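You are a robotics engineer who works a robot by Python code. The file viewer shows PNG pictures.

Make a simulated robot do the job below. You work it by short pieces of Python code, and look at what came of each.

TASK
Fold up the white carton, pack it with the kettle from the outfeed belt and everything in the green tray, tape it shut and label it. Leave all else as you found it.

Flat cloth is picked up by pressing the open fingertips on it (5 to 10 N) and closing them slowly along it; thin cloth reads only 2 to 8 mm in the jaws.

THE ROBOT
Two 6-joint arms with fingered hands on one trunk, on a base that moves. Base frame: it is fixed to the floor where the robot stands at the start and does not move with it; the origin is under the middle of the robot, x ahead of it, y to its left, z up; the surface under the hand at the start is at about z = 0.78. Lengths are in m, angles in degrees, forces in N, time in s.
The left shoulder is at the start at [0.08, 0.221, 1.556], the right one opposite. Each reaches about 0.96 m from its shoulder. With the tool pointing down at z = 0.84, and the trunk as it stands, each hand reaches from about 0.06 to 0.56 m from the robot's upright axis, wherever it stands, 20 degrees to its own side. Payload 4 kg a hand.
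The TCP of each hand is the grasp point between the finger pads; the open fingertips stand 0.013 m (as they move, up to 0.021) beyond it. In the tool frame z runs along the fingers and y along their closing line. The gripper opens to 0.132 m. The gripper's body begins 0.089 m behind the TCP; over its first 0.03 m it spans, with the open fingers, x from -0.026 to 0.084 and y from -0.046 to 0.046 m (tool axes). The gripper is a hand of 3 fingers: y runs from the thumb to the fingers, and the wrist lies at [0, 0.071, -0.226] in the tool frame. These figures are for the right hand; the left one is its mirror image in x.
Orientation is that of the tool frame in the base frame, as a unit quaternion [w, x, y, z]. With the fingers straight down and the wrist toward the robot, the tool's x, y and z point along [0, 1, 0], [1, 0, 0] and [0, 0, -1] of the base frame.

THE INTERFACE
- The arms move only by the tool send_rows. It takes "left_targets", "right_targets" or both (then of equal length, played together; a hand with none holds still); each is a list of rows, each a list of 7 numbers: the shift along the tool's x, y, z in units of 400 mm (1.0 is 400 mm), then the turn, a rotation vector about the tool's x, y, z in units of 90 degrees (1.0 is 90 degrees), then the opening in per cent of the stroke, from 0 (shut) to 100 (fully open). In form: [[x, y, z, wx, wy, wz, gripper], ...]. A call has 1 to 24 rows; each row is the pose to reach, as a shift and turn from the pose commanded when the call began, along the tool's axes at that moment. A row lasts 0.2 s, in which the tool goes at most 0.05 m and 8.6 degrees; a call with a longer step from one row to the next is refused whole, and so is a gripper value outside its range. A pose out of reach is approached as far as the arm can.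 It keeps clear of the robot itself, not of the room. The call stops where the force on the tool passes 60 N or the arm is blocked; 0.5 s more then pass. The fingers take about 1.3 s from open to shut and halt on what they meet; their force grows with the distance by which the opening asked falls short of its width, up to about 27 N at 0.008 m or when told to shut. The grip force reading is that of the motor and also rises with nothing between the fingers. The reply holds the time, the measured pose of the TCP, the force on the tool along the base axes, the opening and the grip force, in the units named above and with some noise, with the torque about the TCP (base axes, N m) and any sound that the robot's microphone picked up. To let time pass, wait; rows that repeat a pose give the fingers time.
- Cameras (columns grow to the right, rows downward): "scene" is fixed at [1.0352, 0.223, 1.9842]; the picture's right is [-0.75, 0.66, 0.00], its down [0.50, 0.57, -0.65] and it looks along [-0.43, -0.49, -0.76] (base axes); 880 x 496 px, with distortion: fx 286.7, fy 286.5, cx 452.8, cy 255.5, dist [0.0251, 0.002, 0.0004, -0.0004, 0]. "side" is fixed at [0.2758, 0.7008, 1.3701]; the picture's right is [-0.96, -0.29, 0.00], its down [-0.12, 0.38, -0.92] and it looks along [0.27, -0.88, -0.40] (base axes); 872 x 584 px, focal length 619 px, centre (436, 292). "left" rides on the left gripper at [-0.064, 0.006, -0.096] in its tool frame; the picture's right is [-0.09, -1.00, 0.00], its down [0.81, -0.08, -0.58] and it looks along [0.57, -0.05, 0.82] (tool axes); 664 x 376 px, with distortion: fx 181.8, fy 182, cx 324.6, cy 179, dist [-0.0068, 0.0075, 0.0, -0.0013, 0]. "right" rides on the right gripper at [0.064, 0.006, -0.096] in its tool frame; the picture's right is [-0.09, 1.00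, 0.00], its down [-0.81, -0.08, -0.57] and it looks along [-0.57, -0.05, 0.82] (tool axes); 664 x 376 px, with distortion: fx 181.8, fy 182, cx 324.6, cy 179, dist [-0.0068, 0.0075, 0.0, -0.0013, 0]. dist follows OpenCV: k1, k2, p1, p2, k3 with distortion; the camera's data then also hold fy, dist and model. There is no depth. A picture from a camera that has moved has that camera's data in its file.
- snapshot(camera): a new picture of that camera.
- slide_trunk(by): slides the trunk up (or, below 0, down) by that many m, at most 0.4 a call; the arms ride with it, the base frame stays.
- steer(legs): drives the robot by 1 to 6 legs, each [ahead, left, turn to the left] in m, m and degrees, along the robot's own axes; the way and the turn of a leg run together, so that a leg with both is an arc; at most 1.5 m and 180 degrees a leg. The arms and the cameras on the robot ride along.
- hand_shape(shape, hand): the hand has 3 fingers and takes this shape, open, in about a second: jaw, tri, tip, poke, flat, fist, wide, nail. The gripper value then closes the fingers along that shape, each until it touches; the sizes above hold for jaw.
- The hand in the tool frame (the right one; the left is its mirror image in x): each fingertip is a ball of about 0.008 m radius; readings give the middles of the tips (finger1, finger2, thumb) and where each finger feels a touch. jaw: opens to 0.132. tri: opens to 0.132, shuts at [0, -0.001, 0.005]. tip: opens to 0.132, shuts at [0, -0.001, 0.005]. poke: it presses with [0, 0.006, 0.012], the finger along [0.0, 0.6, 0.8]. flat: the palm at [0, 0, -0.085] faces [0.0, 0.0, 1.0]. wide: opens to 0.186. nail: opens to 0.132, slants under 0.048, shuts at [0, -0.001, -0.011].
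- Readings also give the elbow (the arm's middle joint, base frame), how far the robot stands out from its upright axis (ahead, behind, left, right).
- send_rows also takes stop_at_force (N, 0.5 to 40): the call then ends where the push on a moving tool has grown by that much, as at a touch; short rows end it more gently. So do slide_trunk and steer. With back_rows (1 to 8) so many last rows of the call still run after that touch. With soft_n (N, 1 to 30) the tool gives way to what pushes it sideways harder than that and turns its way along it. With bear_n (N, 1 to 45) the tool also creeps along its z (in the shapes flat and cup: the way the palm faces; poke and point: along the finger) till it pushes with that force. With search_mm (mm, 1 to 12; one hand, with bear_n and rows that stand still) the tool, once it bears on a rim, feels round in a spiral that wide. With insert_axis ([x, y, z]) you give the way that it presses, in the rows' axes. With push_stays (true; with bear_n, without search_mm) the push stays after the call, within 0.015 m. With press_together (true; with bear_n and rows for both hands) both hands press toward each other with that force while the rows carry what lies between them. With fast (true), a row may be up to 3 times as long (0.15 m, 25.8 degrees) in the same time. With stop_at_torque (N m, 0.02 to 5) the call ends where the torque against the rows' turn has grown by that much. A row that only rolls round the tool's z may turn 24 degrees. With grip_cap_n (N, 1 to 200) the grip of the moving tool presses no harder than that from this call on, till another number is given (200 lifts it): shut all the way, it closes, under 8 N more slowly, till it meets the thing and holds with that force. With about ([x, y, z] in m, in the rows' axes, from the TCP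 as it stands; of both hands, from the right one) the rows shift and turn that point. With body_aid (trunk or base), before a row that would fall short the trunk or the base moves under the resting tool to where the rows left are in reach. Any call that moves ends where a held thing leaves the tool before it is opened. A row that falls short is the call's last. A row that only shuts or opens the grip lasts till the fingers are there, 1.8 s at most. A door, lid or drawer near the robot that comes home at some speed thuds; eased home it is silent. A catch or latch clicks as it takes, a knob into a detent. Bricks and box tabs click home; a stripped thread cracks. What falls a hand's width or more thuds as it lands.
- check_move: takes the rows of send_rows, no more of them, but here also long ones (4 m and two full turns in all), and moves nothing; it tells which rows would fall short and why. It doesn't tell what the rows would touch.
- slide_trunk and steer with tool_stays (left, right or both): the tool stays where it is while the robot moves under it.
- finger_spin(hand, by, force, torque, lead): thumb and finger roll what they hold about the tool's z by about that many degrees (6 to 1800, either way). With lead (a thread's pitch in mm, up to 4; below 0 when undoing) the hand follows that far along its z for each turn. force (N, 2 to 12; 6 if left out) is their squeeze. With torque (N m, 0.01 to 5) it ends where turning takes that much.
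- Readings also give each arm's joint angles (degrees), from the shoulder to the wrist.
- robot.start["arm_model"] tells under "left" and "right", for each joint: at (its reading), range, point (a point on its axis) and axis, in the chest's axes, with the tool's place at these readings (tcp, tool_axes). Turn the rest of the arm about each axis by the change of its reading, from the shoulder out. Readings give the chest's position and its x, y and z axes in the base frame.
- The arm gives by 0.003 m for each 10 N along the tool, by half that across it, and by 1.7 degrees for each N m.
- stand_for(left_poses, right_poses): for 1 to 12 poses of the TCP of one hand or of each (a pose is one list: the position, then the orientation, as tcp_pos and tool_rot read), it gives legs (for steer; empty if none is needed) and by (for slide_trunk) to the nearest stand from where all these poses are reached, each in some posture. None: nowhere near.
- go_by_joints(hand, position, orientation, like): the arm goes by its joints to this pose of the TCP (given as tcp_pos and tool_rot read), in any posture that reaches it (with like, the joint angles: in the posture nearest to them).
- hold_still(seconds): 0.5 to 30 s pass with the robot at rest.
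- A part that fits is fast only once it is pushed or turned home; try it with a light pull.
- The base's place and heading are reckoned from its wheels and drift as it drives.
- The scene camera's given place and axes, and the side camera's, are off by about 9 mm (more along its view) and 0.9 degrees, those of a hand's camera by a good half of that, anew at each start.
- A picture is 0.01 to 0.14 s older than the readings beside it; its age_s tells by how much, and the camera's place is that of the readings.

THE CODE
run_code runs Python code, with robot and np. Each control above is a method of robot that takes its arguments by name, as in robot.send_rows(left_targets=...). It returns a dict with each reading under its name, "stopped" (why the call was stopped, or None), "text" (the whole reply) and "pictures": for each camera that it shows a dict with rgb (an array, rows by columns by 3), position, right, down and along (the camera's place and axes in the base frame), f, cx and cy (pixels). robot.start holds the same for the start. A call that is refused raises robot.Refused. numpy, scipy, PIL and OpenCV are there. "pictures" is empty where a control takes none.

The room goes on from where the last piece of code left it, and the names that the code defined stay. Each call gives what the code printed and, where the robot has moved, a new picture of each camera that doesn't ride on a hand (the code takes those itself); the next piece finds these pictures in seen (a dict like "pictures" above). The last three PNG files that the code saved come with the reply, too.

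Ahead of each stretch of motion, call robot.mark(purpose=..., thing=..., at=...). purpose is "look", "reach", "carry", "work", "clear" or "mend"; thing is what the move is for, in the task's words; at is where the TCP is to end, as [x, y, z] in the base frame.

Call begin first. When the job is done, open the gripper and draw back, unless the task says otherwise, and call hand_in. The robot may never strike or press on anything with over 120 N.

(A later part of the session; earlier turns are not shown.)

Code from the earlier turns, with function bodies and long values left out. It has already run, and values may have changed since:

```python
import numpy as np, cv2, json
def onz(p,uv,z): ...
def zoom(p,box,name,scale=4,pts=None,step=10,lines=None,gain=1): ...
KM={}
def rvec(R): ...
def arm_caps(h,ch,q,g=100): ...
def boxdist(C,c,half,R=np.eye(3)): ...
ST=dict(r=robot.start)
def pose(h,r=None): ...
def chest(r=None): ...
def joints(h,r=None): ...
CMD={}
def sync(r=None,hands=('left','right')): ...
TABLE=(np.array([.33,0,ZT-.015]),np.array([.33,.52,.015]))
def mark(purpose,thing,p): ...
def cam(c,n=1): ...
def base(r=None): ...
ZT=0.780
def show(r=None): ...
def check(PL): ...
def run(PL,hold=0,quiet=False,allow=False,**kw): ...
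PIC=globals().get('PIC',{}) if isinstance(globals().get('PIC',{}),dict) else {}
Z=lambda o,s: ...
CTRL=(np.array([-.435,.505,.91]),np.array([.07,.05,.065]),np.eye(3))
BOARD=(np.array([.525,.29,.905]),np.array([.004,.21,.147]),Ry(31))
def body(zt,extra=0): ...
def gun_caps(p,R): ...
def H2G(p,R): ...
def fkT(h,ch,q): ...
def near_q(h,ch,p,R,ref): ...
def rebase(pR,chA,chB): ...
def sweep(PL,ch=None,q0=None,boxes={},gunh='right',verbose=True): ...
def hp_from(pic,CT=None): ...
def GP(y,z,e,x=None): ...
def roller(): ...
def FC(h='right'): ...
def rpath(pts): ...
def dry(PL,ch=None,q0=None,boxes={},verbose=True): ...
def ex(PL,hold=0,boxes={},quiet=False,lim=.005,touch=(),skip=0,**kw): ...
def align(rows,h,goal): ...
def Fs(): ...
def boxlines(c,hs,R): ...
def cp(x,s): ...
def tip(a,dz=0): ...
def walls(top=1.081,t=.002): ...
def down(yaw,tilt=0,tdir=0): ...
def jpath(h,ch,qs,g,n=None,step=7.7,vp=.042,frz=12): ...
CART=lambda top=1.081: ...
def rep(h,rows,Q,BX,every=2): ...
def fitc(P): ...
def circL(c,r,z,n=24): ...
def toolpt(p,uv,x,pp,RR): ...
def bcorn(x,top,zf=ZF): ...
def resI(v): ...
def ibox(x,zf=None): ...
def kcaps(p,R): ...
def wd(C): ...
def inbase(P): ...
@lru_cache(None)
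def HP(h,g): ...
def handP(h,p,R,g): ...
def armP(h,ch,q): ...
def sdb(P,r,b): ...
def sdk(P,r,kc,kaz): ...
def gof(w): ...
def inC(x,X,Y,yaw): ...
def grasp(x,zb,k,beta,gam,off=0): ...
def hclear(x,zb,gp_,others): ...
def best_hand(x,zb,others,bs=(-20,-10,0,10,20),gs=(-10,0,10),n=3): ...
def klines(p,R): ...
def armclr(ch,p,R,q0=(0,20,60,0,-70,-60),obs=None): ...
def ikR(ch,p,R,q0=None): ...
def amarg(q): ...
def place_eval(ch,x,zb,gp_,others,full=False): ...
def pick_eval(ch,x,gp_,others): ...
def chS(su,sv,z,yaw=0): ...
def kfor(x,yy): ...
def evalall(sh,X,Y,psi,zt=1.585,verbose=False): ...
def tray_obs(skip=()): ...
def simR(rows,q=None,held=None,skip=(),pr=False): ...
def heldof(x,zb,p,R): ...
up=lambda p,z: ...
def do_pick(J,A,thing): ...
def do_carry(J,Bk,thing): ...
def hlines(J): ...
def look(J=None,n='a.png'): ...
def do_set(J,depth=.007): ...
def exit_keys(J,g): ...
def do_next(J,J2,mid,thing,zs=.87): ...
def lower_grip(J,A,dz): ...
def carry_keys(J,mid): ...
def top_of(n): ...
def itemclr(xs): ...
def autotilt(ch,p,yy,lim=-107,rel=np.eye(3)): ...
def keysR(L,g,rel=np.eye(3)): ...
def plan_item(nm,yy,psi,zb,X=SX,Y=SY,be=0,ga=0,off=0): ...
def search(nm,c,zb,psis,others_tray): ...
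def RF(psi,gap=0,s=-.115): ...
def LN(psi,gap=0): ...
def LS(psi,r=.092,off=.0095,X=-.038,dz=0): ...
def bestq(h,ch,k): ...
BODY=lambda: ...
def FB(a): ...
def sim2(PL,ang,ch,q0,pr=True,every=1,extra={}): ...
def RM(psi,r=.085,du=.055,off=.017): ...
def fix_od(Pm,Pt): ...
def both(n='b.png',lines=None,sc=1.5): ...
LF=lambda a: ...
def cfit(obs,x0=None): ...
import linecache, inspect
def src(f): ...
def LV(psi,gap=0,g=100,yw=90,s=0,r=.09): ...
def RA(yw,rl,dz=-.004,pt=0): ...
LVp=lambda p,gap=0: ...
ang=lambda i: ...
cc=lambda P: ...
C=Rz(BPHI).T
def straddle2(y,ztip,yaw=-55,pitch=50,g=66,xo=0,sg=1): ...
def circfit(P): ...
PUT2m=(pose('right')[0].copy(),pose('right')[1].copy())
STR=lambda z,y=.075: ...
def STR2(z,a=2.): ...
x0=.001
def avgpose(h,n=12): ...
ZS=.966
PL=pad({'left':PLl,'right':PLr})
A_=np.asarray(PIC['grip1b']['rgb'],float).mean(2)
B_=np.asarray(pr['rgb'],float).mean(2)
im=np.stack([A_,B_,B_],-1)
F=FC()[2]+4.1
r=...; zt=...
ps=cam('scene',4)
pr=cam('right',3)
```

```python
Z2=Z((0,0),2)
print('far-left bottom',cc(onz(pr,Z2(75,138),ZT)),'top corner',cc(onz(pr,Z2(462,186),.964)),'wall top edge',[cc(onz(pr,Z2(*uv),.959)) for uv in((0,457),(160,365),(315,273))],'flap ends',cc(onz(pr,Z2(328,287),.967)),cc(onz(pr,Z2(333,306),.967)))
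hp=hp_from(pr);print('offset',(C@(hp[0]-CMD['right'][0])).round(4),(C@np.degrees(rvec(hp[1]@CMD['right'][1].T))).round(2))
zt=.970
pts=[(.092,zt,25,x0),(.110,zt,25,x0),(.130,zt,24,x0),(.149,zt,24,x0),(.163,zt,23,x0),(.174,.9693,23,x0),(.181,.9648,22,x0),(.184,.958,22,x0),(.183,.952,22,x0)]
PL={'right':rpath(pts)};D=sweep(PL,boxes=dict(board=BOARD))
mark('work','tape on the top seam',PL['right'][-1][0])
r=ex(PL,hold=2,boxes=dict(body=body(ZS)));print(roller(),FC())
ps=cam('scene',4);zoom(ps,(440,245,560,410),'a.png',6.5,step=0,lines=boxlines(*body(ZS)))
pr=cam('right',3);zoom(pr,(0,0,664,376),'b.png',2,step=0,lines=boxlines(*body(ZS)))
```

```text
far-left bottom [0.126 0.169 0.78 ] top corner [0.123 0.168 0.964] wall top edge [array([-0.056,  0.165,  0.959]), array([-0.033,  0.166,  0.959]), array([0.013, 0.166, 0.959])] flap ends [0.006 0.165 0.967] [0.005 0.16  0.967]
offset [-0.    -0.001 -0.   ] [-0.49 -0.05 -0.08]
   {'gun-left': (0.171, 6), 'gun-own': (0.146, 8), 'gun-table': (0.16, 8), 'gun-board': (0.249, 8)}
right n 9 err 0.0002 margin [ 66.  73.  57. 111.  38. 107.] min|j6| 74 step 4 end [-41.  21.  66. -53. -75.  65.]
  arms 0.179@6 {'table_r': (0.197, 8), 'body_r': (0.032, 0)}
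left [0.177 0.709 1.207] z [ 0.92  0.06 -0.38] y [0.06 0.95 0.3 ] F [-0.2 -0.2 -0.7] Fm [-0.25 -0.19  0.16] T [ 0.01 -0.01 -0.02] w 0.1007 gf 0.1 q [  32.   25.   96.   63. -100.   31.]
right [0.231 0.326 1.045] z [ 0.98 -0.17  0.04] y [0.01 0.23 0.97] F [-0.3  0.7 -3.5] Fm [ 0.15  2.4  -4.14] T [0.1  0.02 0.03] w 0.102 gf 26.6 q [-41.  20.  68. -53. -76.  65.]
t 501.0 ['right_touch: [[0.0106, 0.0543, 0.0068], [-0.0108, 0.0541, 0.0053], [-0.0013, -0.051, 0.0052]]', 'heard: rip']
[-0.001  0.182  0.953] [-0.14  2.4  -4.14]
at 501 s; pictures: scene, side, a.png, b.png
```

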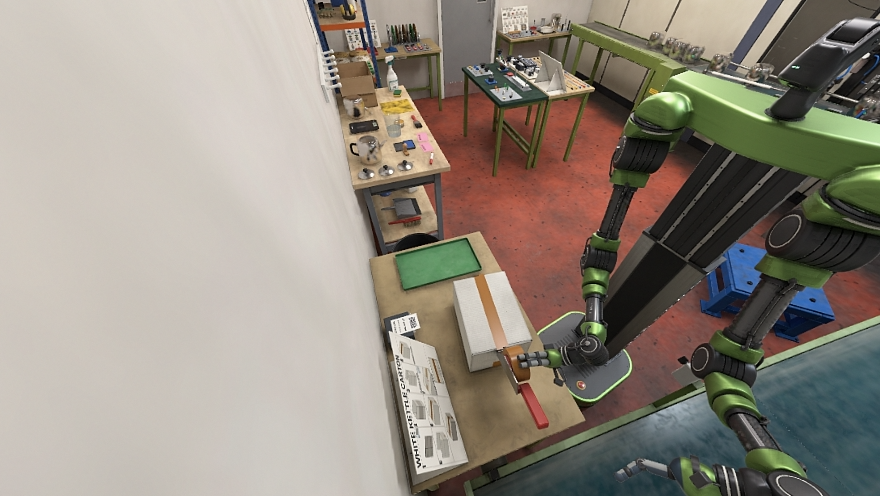

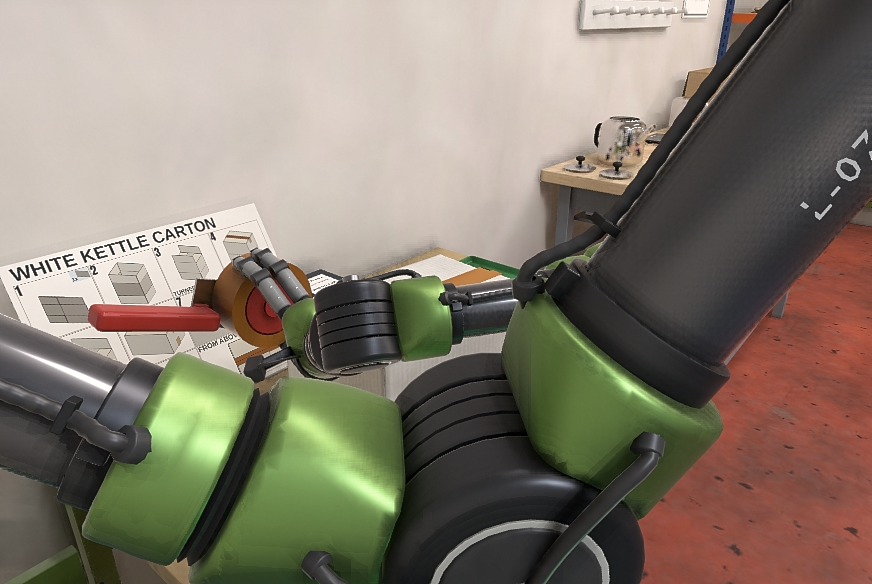

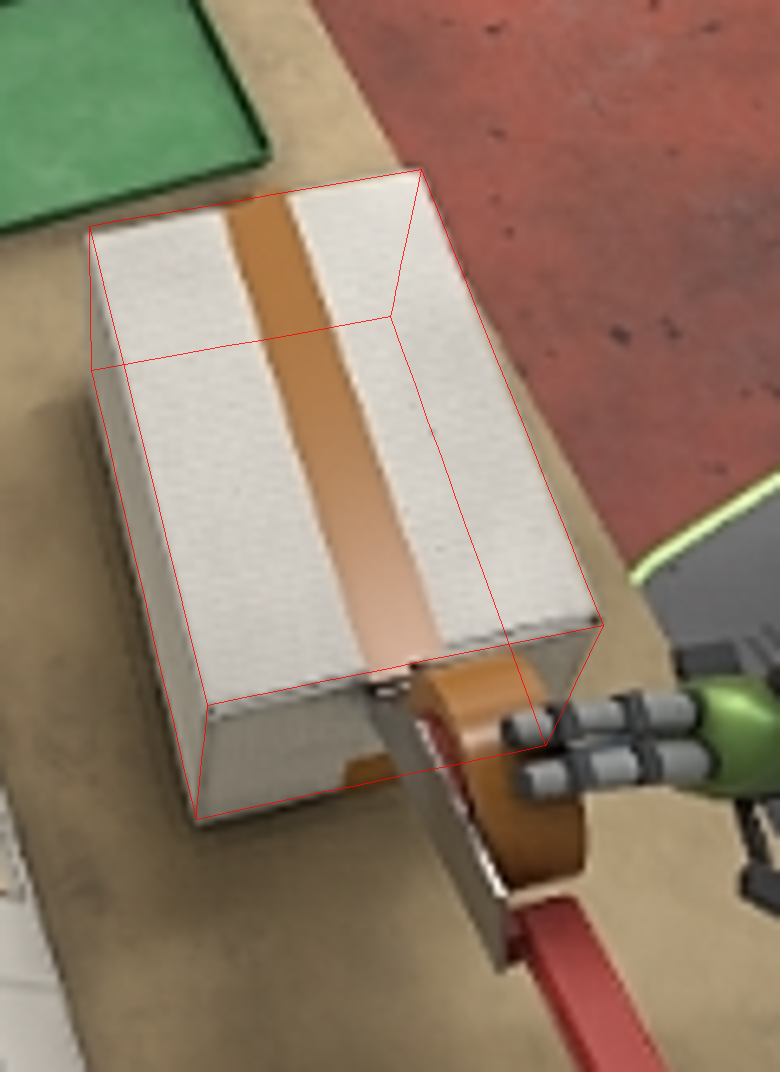

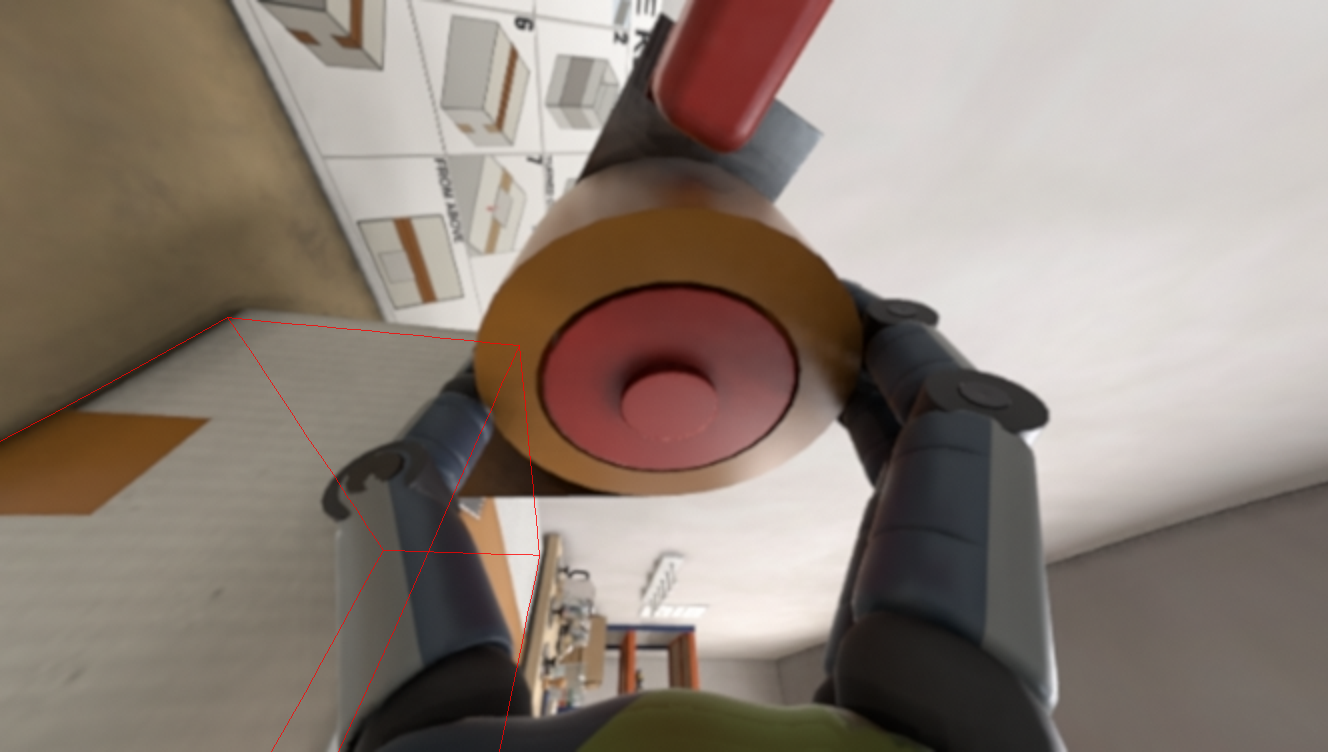

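```python
pts=[(.1812,.9535,22,x0),(.1808,.947,22,x0),(.1802,.937,22,x0),(.1796,.926,22,x0),(.179,.915,22,x0),(.1786,.907,22,x0)]
PL={'right':rpath(pts)};D=sweep(PL,boxes=dict(board=BOARD));print([round(boxdist(gun_caps(*H2G(*k[:2]))[5:],*body(ZS)),3) for k in PL['right']])
mark('work','tape on the top seam',PL['right'][-1][0])
r=ex(PL,hold=2,boxes=dict(body=body(ZS)));print(roller(),FC())
ps=cam('scene',4);zoom(ps,(460,320,560,420),'a.png',9,step=0)
pr=cam('right',3);zoom(pr,(0,0,664,376),'b.png',2,step=0,lines=boxlines(*body(ZS)))
pl=cam('left',3);zoom(pl,(0,0,664,376),'c.png',2,step=0)
```

```text
{'gun-left': (0.176, 0), 'gun-own': (0.145, 4), 'gun-table': (0.115, 5), 'gun-board': (0.226, 5)}
[0.071, 0.065, 0.058, 0.05, 0.043, 0.04]
right n 6 err 0.0002 margin [ 66.  87.  55. 109.  40. 100.] min|j6| 70 step 3 end [-40.  22.  57. -55. -70.  72.]
  arms 0.182@0 {'table_r': (0.152, 5), 'body_r': (0.052, 5)}
left [0.178 0.709 1.207] z [ 0.92  0.06 -0.38] y [0.06 0.95 0.3 ] F [-0.1  0.6 -0.6] Fm [-0.2  -0.36  0.02] T [-0.01  0.01 -0.02] w 0.1007 gf 0.0 q [  32.   25.   96.   63. -100.   31.]
right [0.231 0.321 1.001] z [ 0.99 -0.17  0.03] y [0.01 0.23 0.97] F [ 0.7  2.9 -3.4] Fm [ 0.4   3.86 -4.14] T [0.27 0.01 0.04] w 0.1021 gf 27.1 q [-41.  21.  59. -54. -70.  72.]
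t 502.7 ['right_touch: [[0.0102, 0.0533, 0.0062], [-0.0109, 0.0539, 0.0061], [-0.0007, -0.0504, 0.0044]]', 'heard: rip']
[-0.     0.179  0.908] [-0.07  3.88 -4.14]
at 503 s; pictures: scene, side, a.png, b.png, c.png
```

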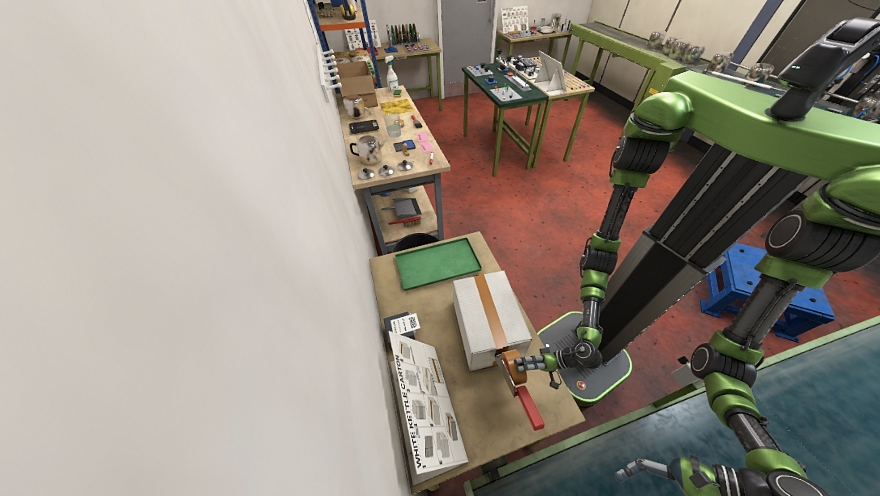

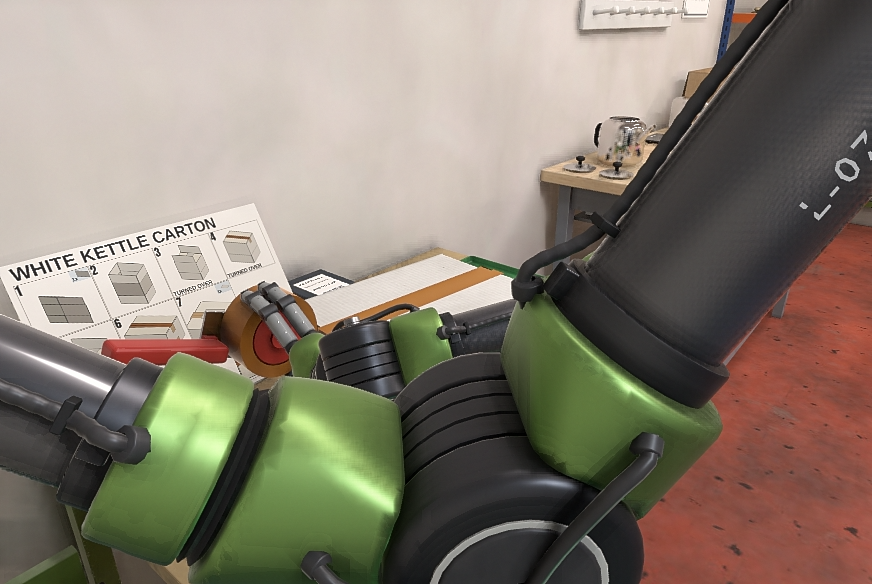

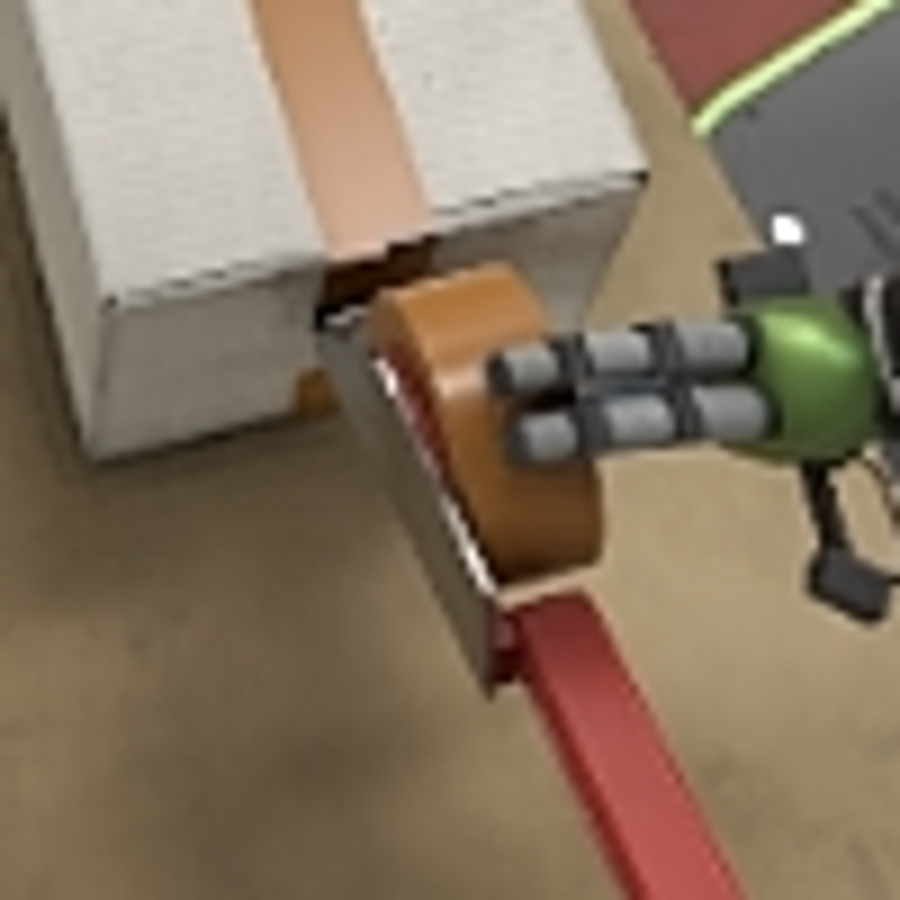

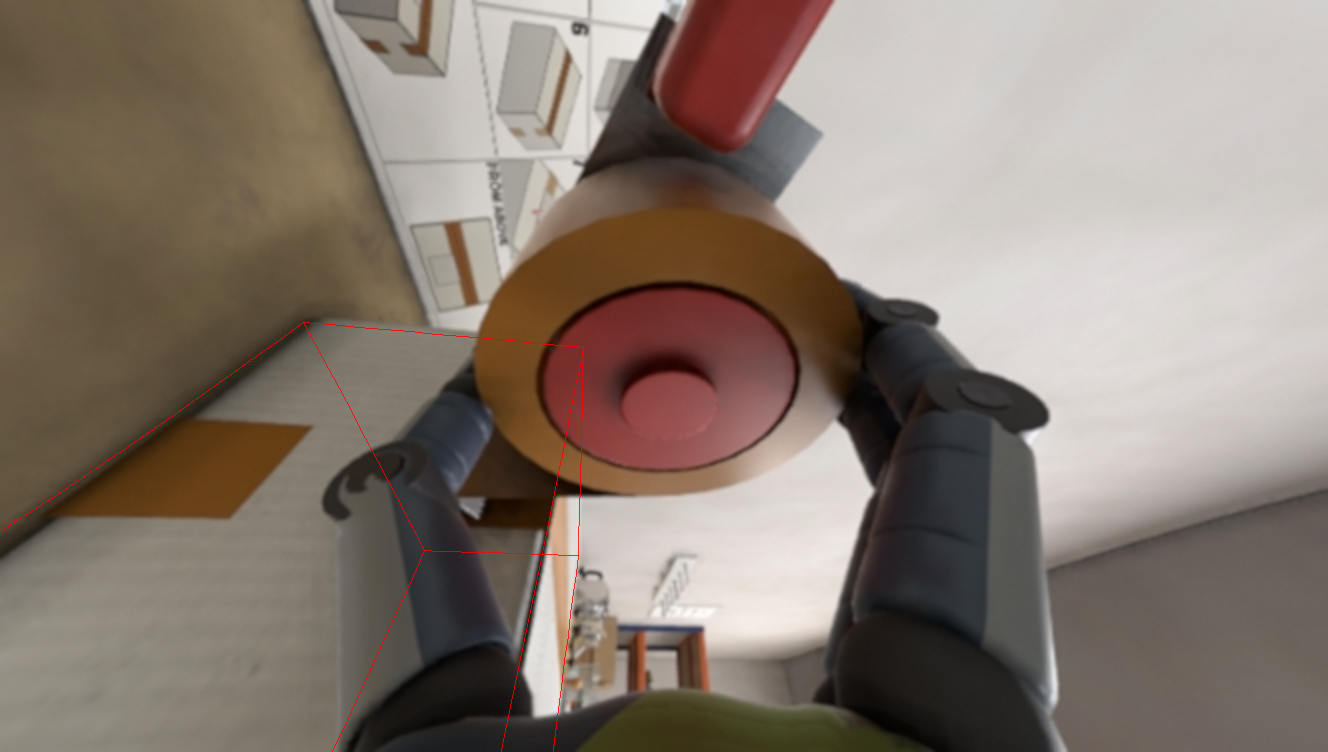

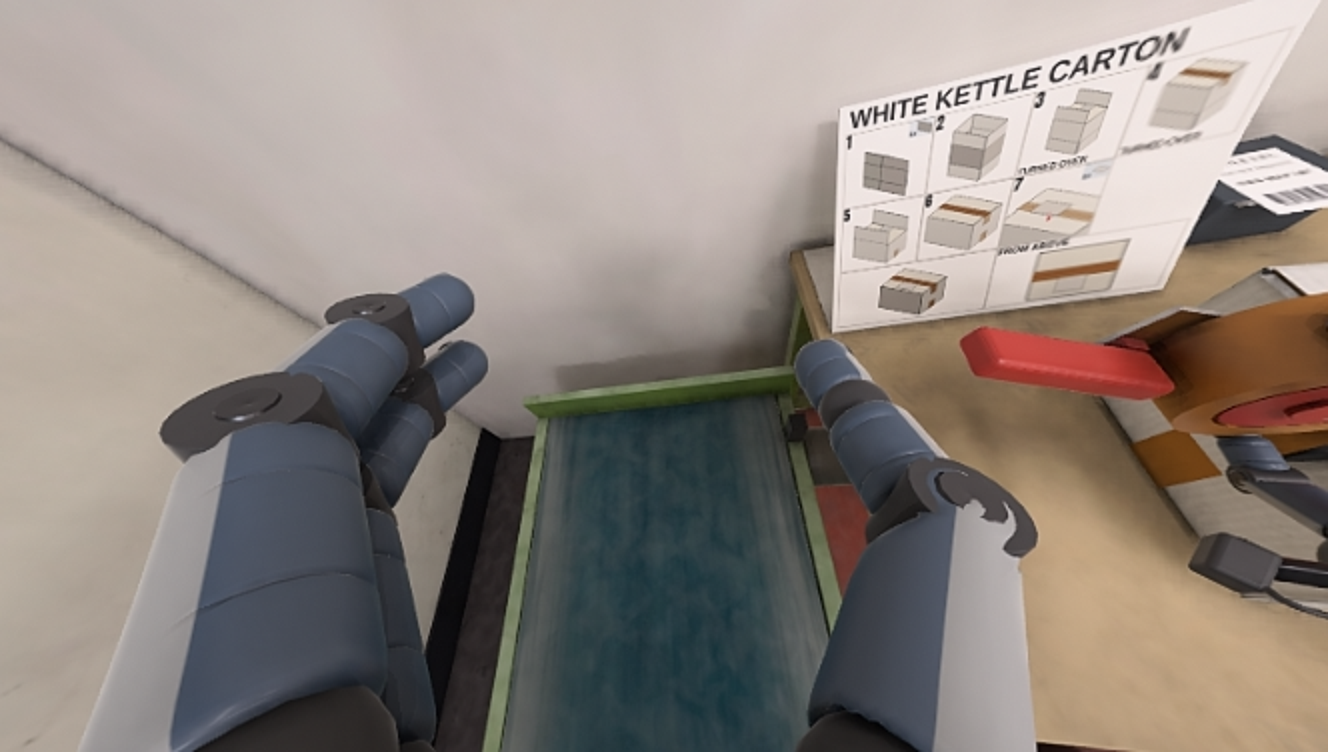

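```python
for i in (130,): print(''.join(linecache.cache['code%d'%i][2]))
ch=chest();bF=(base()[0]+.045*np.cos(np.radians(base()[2])),base()[1]+.045*np.sin(np.radians(base()[2])),base()[2])
chF=(ch[0]+[bF[0]-base()[0],bF[1]-base()[1],1.30-ch[0][2]],ch[1])
hovP=(PUT2m[0]+[0,0,.03],PUT2m[1]);hovC=rebase(hovP,chF,ch);print(hovC[0],np.degrees(near_q('right',ch,*hovC,[-37,48,43,-40,-89,-83])).round(0))
K=[(.184,.907,24),(.195,.908,29),(.21,.910,35),(.23,.913,41),(.255,.918,46),(.28,.925,50)]
R1=rpath([(y,z,e,x0) for y,z,e in K]);q1=near_q('right',ch,*R1[-1][:2],[-42,22,60,-48,-62,88]);print(np.degrees(q1).round(0))
rows,Q=jpath('right',ch,[q1,near_q('right',ch,*hovC,[-37,48,43,-40,-89,-83])],60,step=7.3)
PL={'right':R1+rows};bxs=dict(body=body(ZS),board=BOARD);dry(PL,boxes=bxs);D=sweep(PL,boxes=bxs)
for k in('gun-left','gun-body','gun-own','gun-board','gun-table'): print(k,np.round(D[k],2))
print(ST['clr']['arms'].round(2));print(check(PL)[:300])
```

```text
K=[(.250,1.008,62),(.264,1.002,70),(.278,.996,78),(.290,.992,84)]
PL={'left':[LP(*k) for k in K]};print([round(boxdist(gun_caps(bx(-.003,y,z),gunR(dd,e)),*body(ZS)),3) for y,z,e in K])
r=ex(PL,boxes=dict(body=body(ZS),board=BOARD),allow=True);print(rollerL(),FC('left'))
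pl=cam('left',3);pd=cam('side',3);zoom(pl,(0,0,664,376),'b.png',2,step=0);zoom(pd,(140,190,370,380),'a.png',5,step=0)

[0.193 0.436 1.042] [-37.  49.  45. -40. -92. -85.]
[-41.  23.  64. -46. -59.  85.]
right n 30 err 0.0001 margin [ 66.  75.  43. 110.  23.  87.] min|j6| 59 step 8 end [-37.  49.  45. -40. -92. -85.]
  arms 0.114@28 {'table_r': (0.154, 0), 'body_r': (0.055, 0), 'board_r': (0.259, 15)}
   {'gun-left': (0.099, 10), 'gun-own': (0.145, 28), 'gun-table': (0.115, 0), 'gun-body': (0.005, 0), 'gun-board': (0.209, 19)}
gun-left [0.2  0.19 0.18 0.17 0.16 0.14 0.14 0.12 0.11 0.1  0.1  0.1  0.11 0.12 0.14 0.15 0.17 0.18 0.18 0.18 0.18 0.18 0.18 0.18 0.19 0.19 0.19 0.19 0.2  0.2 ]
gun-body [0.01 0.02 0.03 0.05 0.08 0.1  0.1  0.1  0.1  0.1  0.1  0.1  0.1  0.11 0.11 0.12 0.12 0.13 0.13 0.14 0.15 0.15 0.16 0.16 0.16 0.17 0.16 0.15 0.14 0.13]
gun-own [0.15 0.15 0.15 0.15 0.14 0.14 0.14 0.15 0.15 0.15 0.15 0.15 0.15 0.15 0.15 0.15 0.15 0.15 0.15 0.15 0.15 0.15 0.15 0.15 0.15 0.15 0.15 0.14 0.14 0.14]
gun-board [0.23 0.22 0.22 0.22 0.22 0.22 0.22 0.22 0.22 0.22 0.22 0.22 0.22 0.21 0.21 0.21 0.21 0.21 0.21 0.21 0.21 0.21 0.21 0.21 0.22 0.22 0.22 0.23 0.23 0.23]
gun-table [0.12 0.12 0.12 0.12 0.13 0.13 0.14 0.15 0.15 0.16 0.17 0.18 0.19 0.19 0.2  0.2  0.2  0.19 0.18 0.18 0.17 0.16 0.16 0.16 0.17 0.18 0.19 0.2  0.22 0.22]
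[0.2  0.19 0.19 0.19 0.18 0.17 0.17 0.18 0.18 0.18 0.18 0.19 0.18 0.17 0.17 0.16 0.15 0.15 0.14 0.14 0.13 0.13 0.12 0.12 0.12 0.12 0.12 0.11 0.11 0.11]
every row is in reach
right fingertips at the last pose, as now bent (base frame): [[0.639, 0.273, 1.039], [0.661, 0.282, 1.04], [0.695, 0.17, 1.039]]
at 503 s; pictures: scene, side
```

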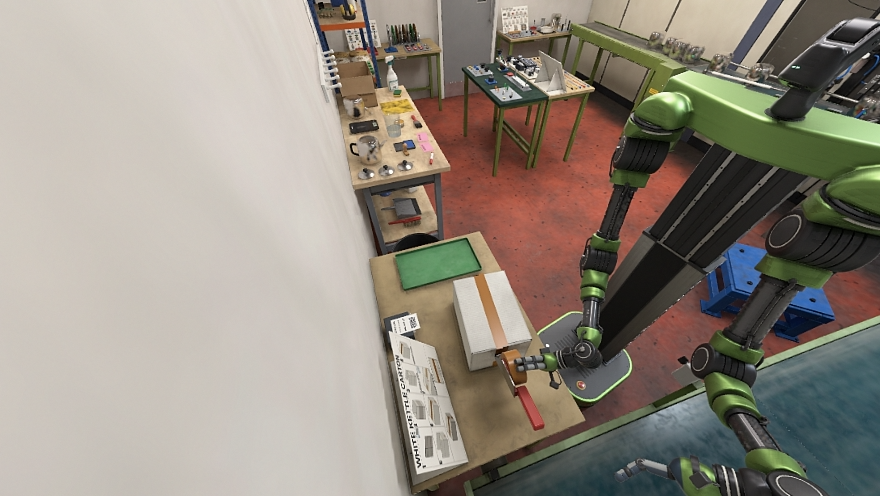

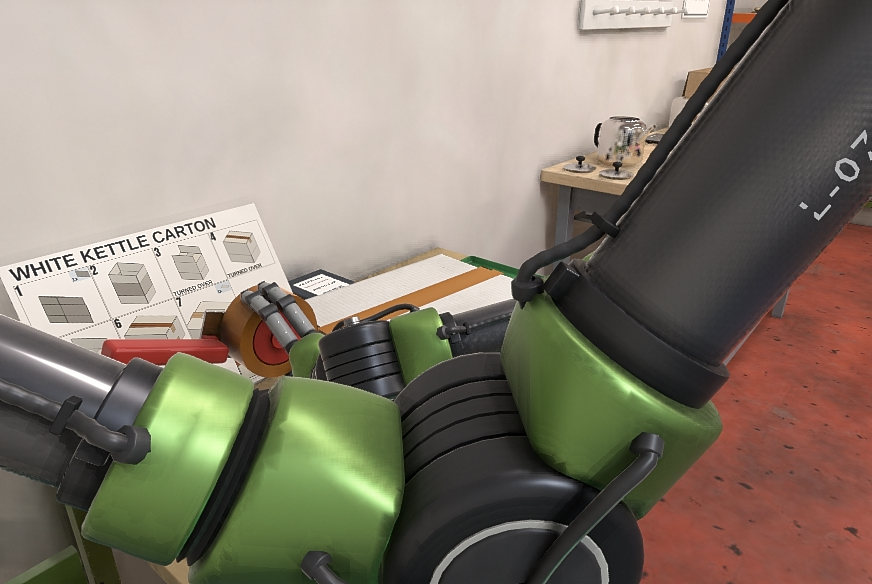

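```python
K=[(.184,.907,24),(.194,.907,30),(.208,.907,37),(.226,.907,44),(.246,.907,51),(.266,.907,58),(.284,.908,64),(.293,.909,67)]
PL={'right':rpath([(y,z,e,x0) for y,z,e in K])};D=sweep(PL,boxes=bxs)
mark('work','cutting the tape',PL['right'][-1][0])
r=ex(PL,boxes=bxs);print(roller(),FC())
ps=cam('scene',4);zoom(ps,(440,250,560,430),'a.png',6,step=0,lines=boxlines(*body(ZS)))
pr=cam('right',3);zoom(pr,(0,0,664,376),'b.png',2,step=0)
pl=cam('left',3);zoom(pl,(400,100,664,330),'c.png',4,step=0)
```

```text
{'gun-left': (0.178, 3), 'gun-own': (0.145, 6), 'gun-table': (0.115, 0), 'gun-body': (0.005, 0), 'gun-board': (0.214, 7)}
right n 8 err 0.0002 margin [ 67.  83.  56. 110.  46.  76.] min|j6| 46 step 5 end [-39.  17.  70. -44. -46.  96.]
  arms 0.194@4 {'table_r': (0.154, 0), 'body_r': (0.055, 0), 'board_r': (0.259, 0)}
!! off right 0.0052 0.5
left [0.178 0.709 1.207] z [ 0.92  0.06 -0.38] y [0.06 0.95 0.3 ] F [-0.4 -0.1 -0.2]  T [-0.01 -0.02  0.  ] w 0.1007 gf 0.1 q [  32.   25.   96.   63. -100.   31.]
right [0.233 0.347 1.031] z [ 0.98 -0.18 -0.01] y [-0.09 -0.52  0.85] F [-0.3 -0.2 -5.1]  T [-0.06  0.03 -0.01] w 0.1021 gf 26.9 q [-39.  16.  71. -45. -47.  97.]
t 505.4 ['right_touch: [[0.0097, 0.0537, 0.0061], [-0.011, 0.0551, 0.006], [-0.0014, -0.0509, 0.0051]]', 'heard: snap']
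[-0.001  0.291  0.913] [-0.3  -0.28 -5.1 ]
at 505 s; pictures: scene, side, a.png, b.png, c.png
```

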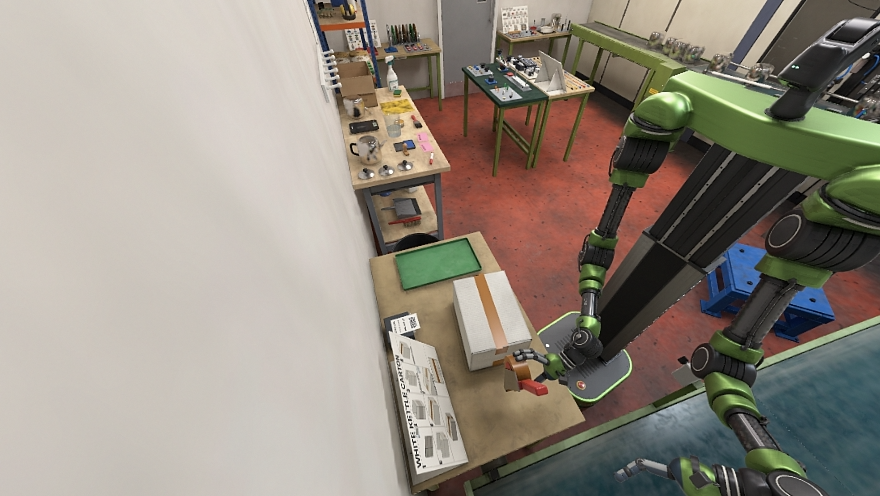

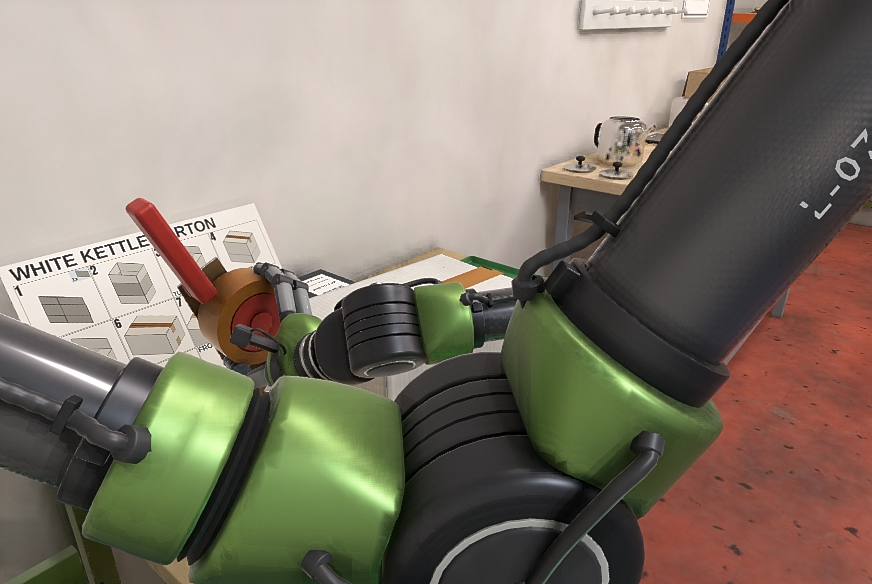

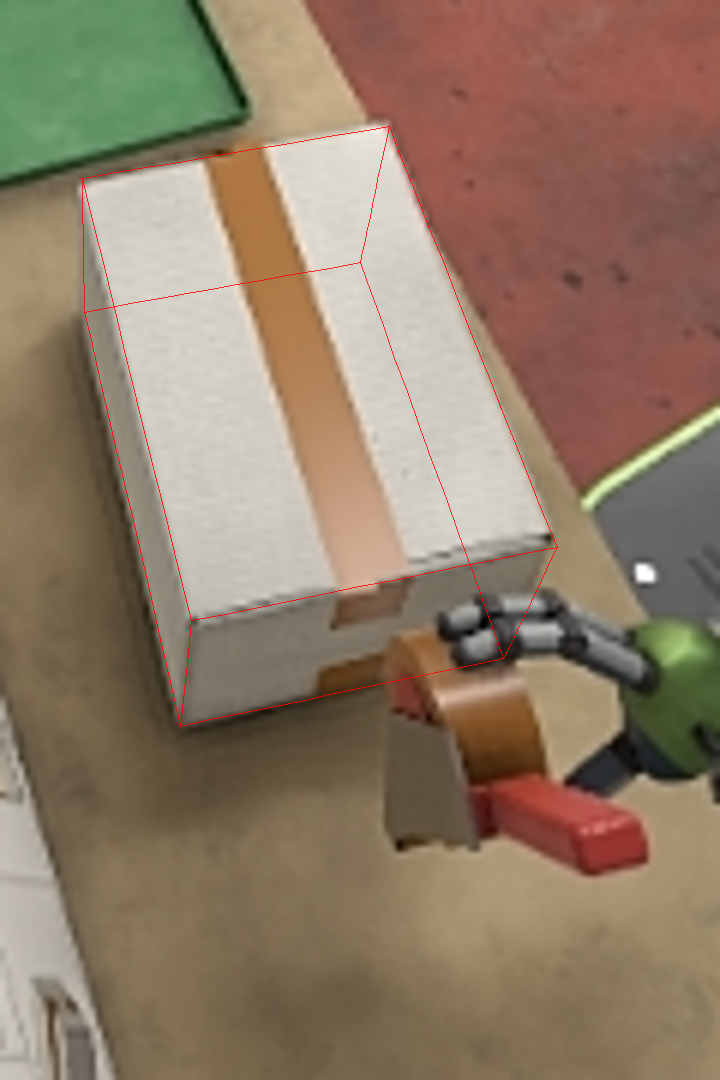

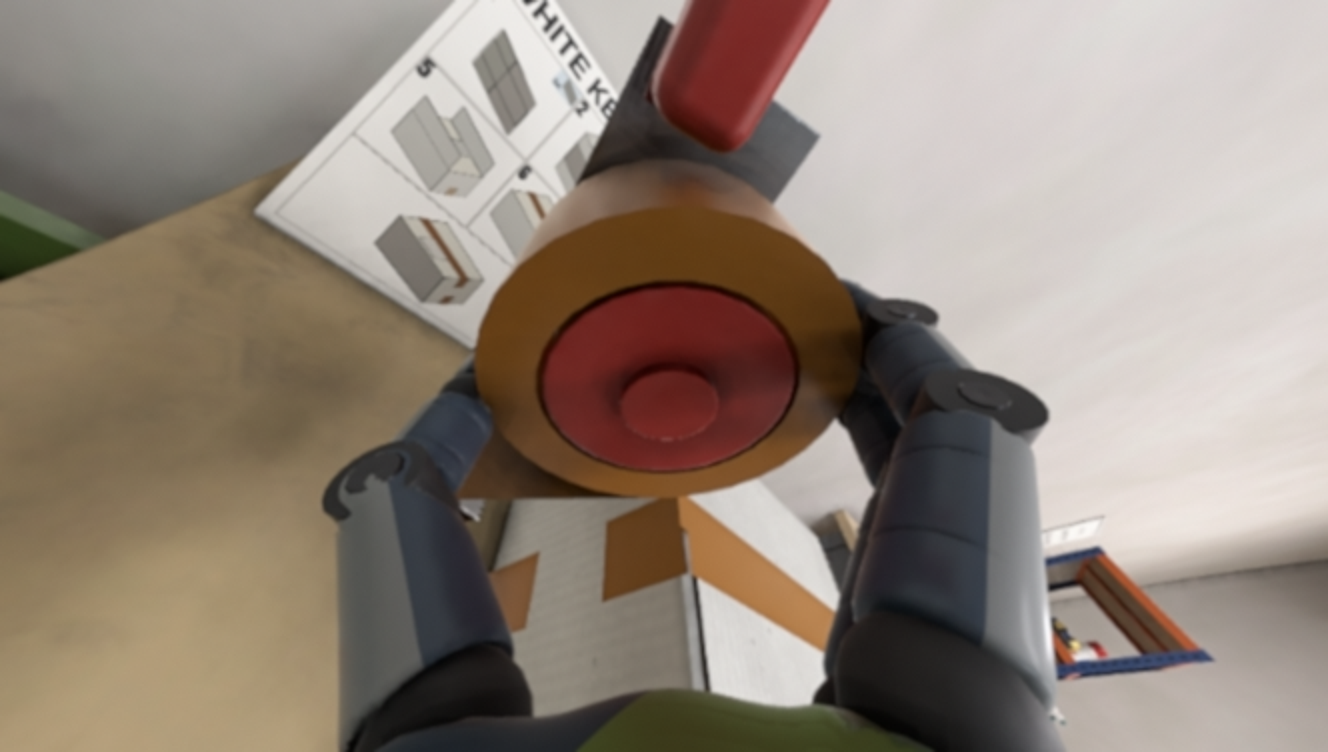

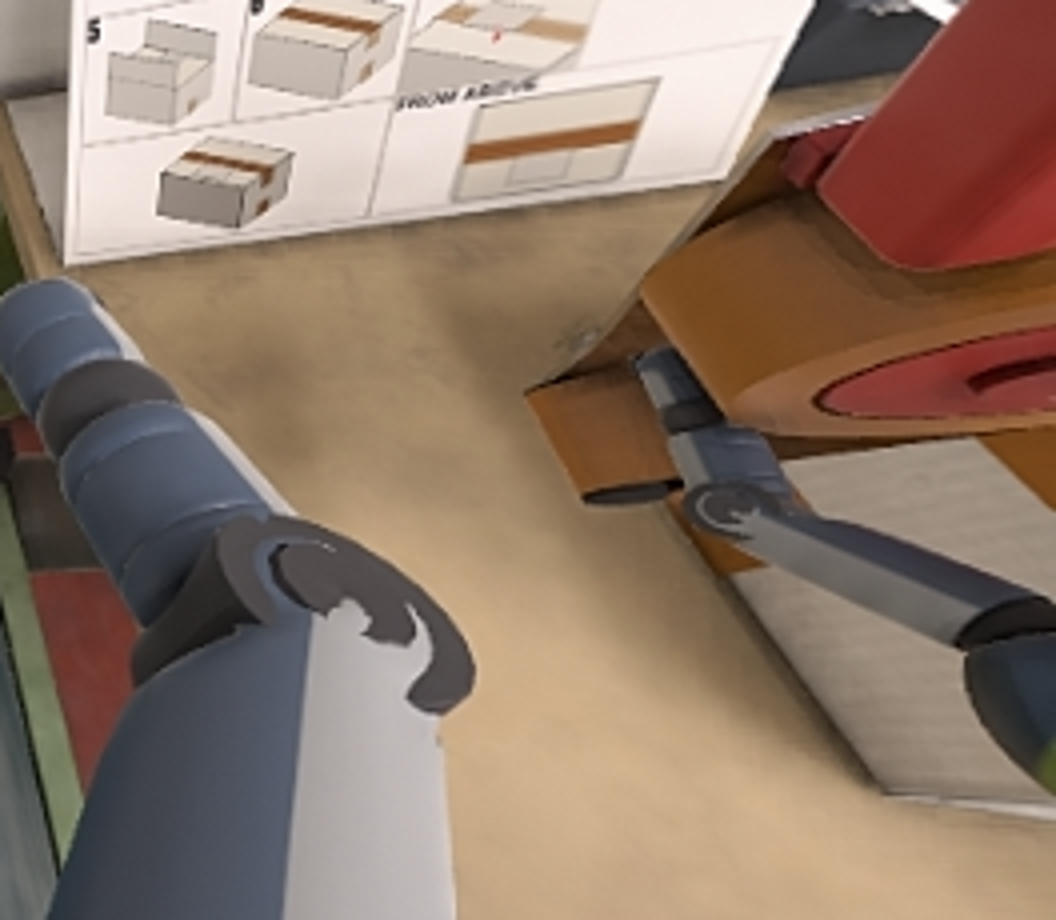

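```python
PIC['tailL']=pr
hp=hp_from(pr);print('offset',(hp[0]-CMD['right'][0]).round(4),np.degrees(rvec(hp[1]@CMD['right'][1].T)).round(2),(pose('right')[0]-CMD['right'][0]).round(4))
sync()
ch=chest();qg=near_q('right',ch,*hovC,[-37,48,43,-40,-89,-83])
rows,Q=jpath('right',ch,[joints('right'),qg],60,step=7.3);rows=align(rows,'right',hovC)
PL={'right':rows};D=sweep(PL,boxes=bxs);assert min(D['gun-left'])>.05 and min(D['gun-body'])>.04
mark('carry','tape gun',PUT2m[0])
r=ex(PL,boxes=bxs)
r=robot.steer(legs=[[.045,0,0]]);ST['r']=r;sync(r);print(np.round(base(),4),pose('right')[0])
chx=(chest()[0]+[0,0,1.30-chest()[0][2]],chest()[1])
chk={h:{k:round(boxdist(arm_caps(h,chx,joints(h),80),*b),3) for k,b in dict(bxs,table=TABLE,ctrl=CTRL).items()} for h in KM};print(chk)
G=H2G(*fkT('right',chx,joints('right')));print('gun after lowering',G[0],np.degrees(rvec(G[1])),boxdist(gun_caps(*G),*TABLE))
pr=cam('right',3);zoom(pr,(0,0,664,376),'b.png',2,step=0,lines=boxlines(*body(ZS))+[(np.array([0,.52,ZT]),np.array([.66,.52,ZT]))])
pd=cam('side',3);zoom(pd,(130,200,580,584),'a.png',2.5,step=0)
```

```text
offset [-0.001 -0.001  0.002] [ 0.17 -0.37 -0.26] [-0.003 -0.002  0.004]
   {'gun-left': (0.093, 6), 'gun-own': (0.145, 0), 'gun-table': (0.124, 0), 'gun-body': (0.081, 0), 'gun-board': (0.198, 14)}
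right n 26 err 0.0001 margin [ 68.  75.  43. 119.  23.  78.] min|j6| 47 step 7 end [-37.  49.  45. -40. -92. -85.]
  arms 0.115@25 {'table_r': (0.194, 0), 'body_r': (0.082, 0), 'board_r': (0.251, 12)}
left [0.178 0.709 1.207] z [ 0.92  0.06 -0.38] y [0.06 0.95 0.3 ] F [-0.2 -0.4 -0.5]  T [-0.03  0.01  0.  ] w 0.1007 gf 0.0 q [  32.   25.   96.   63. -100.   31.]
right [0.195 0.436 1.04 ] z [ 0.06  0.08 -1.  ] y [-0.7   0.71  0.01] F [-0.1 -0.4 -4.1]  T [ 0.01 -0.07 -0.01] w 0.1025 gf 26.3 q [-37.  48.  47. -40. -93. -86.]
t 511.5 ['right_touch: [[0.0099, 0.055, 0.0066], [-0.0106, 0.0541, 0.0059], [-0.0011, -0.052, 0.0051]]']
[-0.375  0.183 12.475] [0.237 0.445 1.041]
{'left': {'body': 0.363, 'board': 0.337, 'table': 0.217, 'ctrl': 0.079}, 'right': {'body': 0.084, 'board': 0.172, 'table': 0.053, 'ctrl': 0.325}}
gun after lowering [0.344 0.406 0.845] [ 1.358 -2.39   8.689] 0.02655258854722477
at 513 s; pictures: scene, side, b.png, a.png
```

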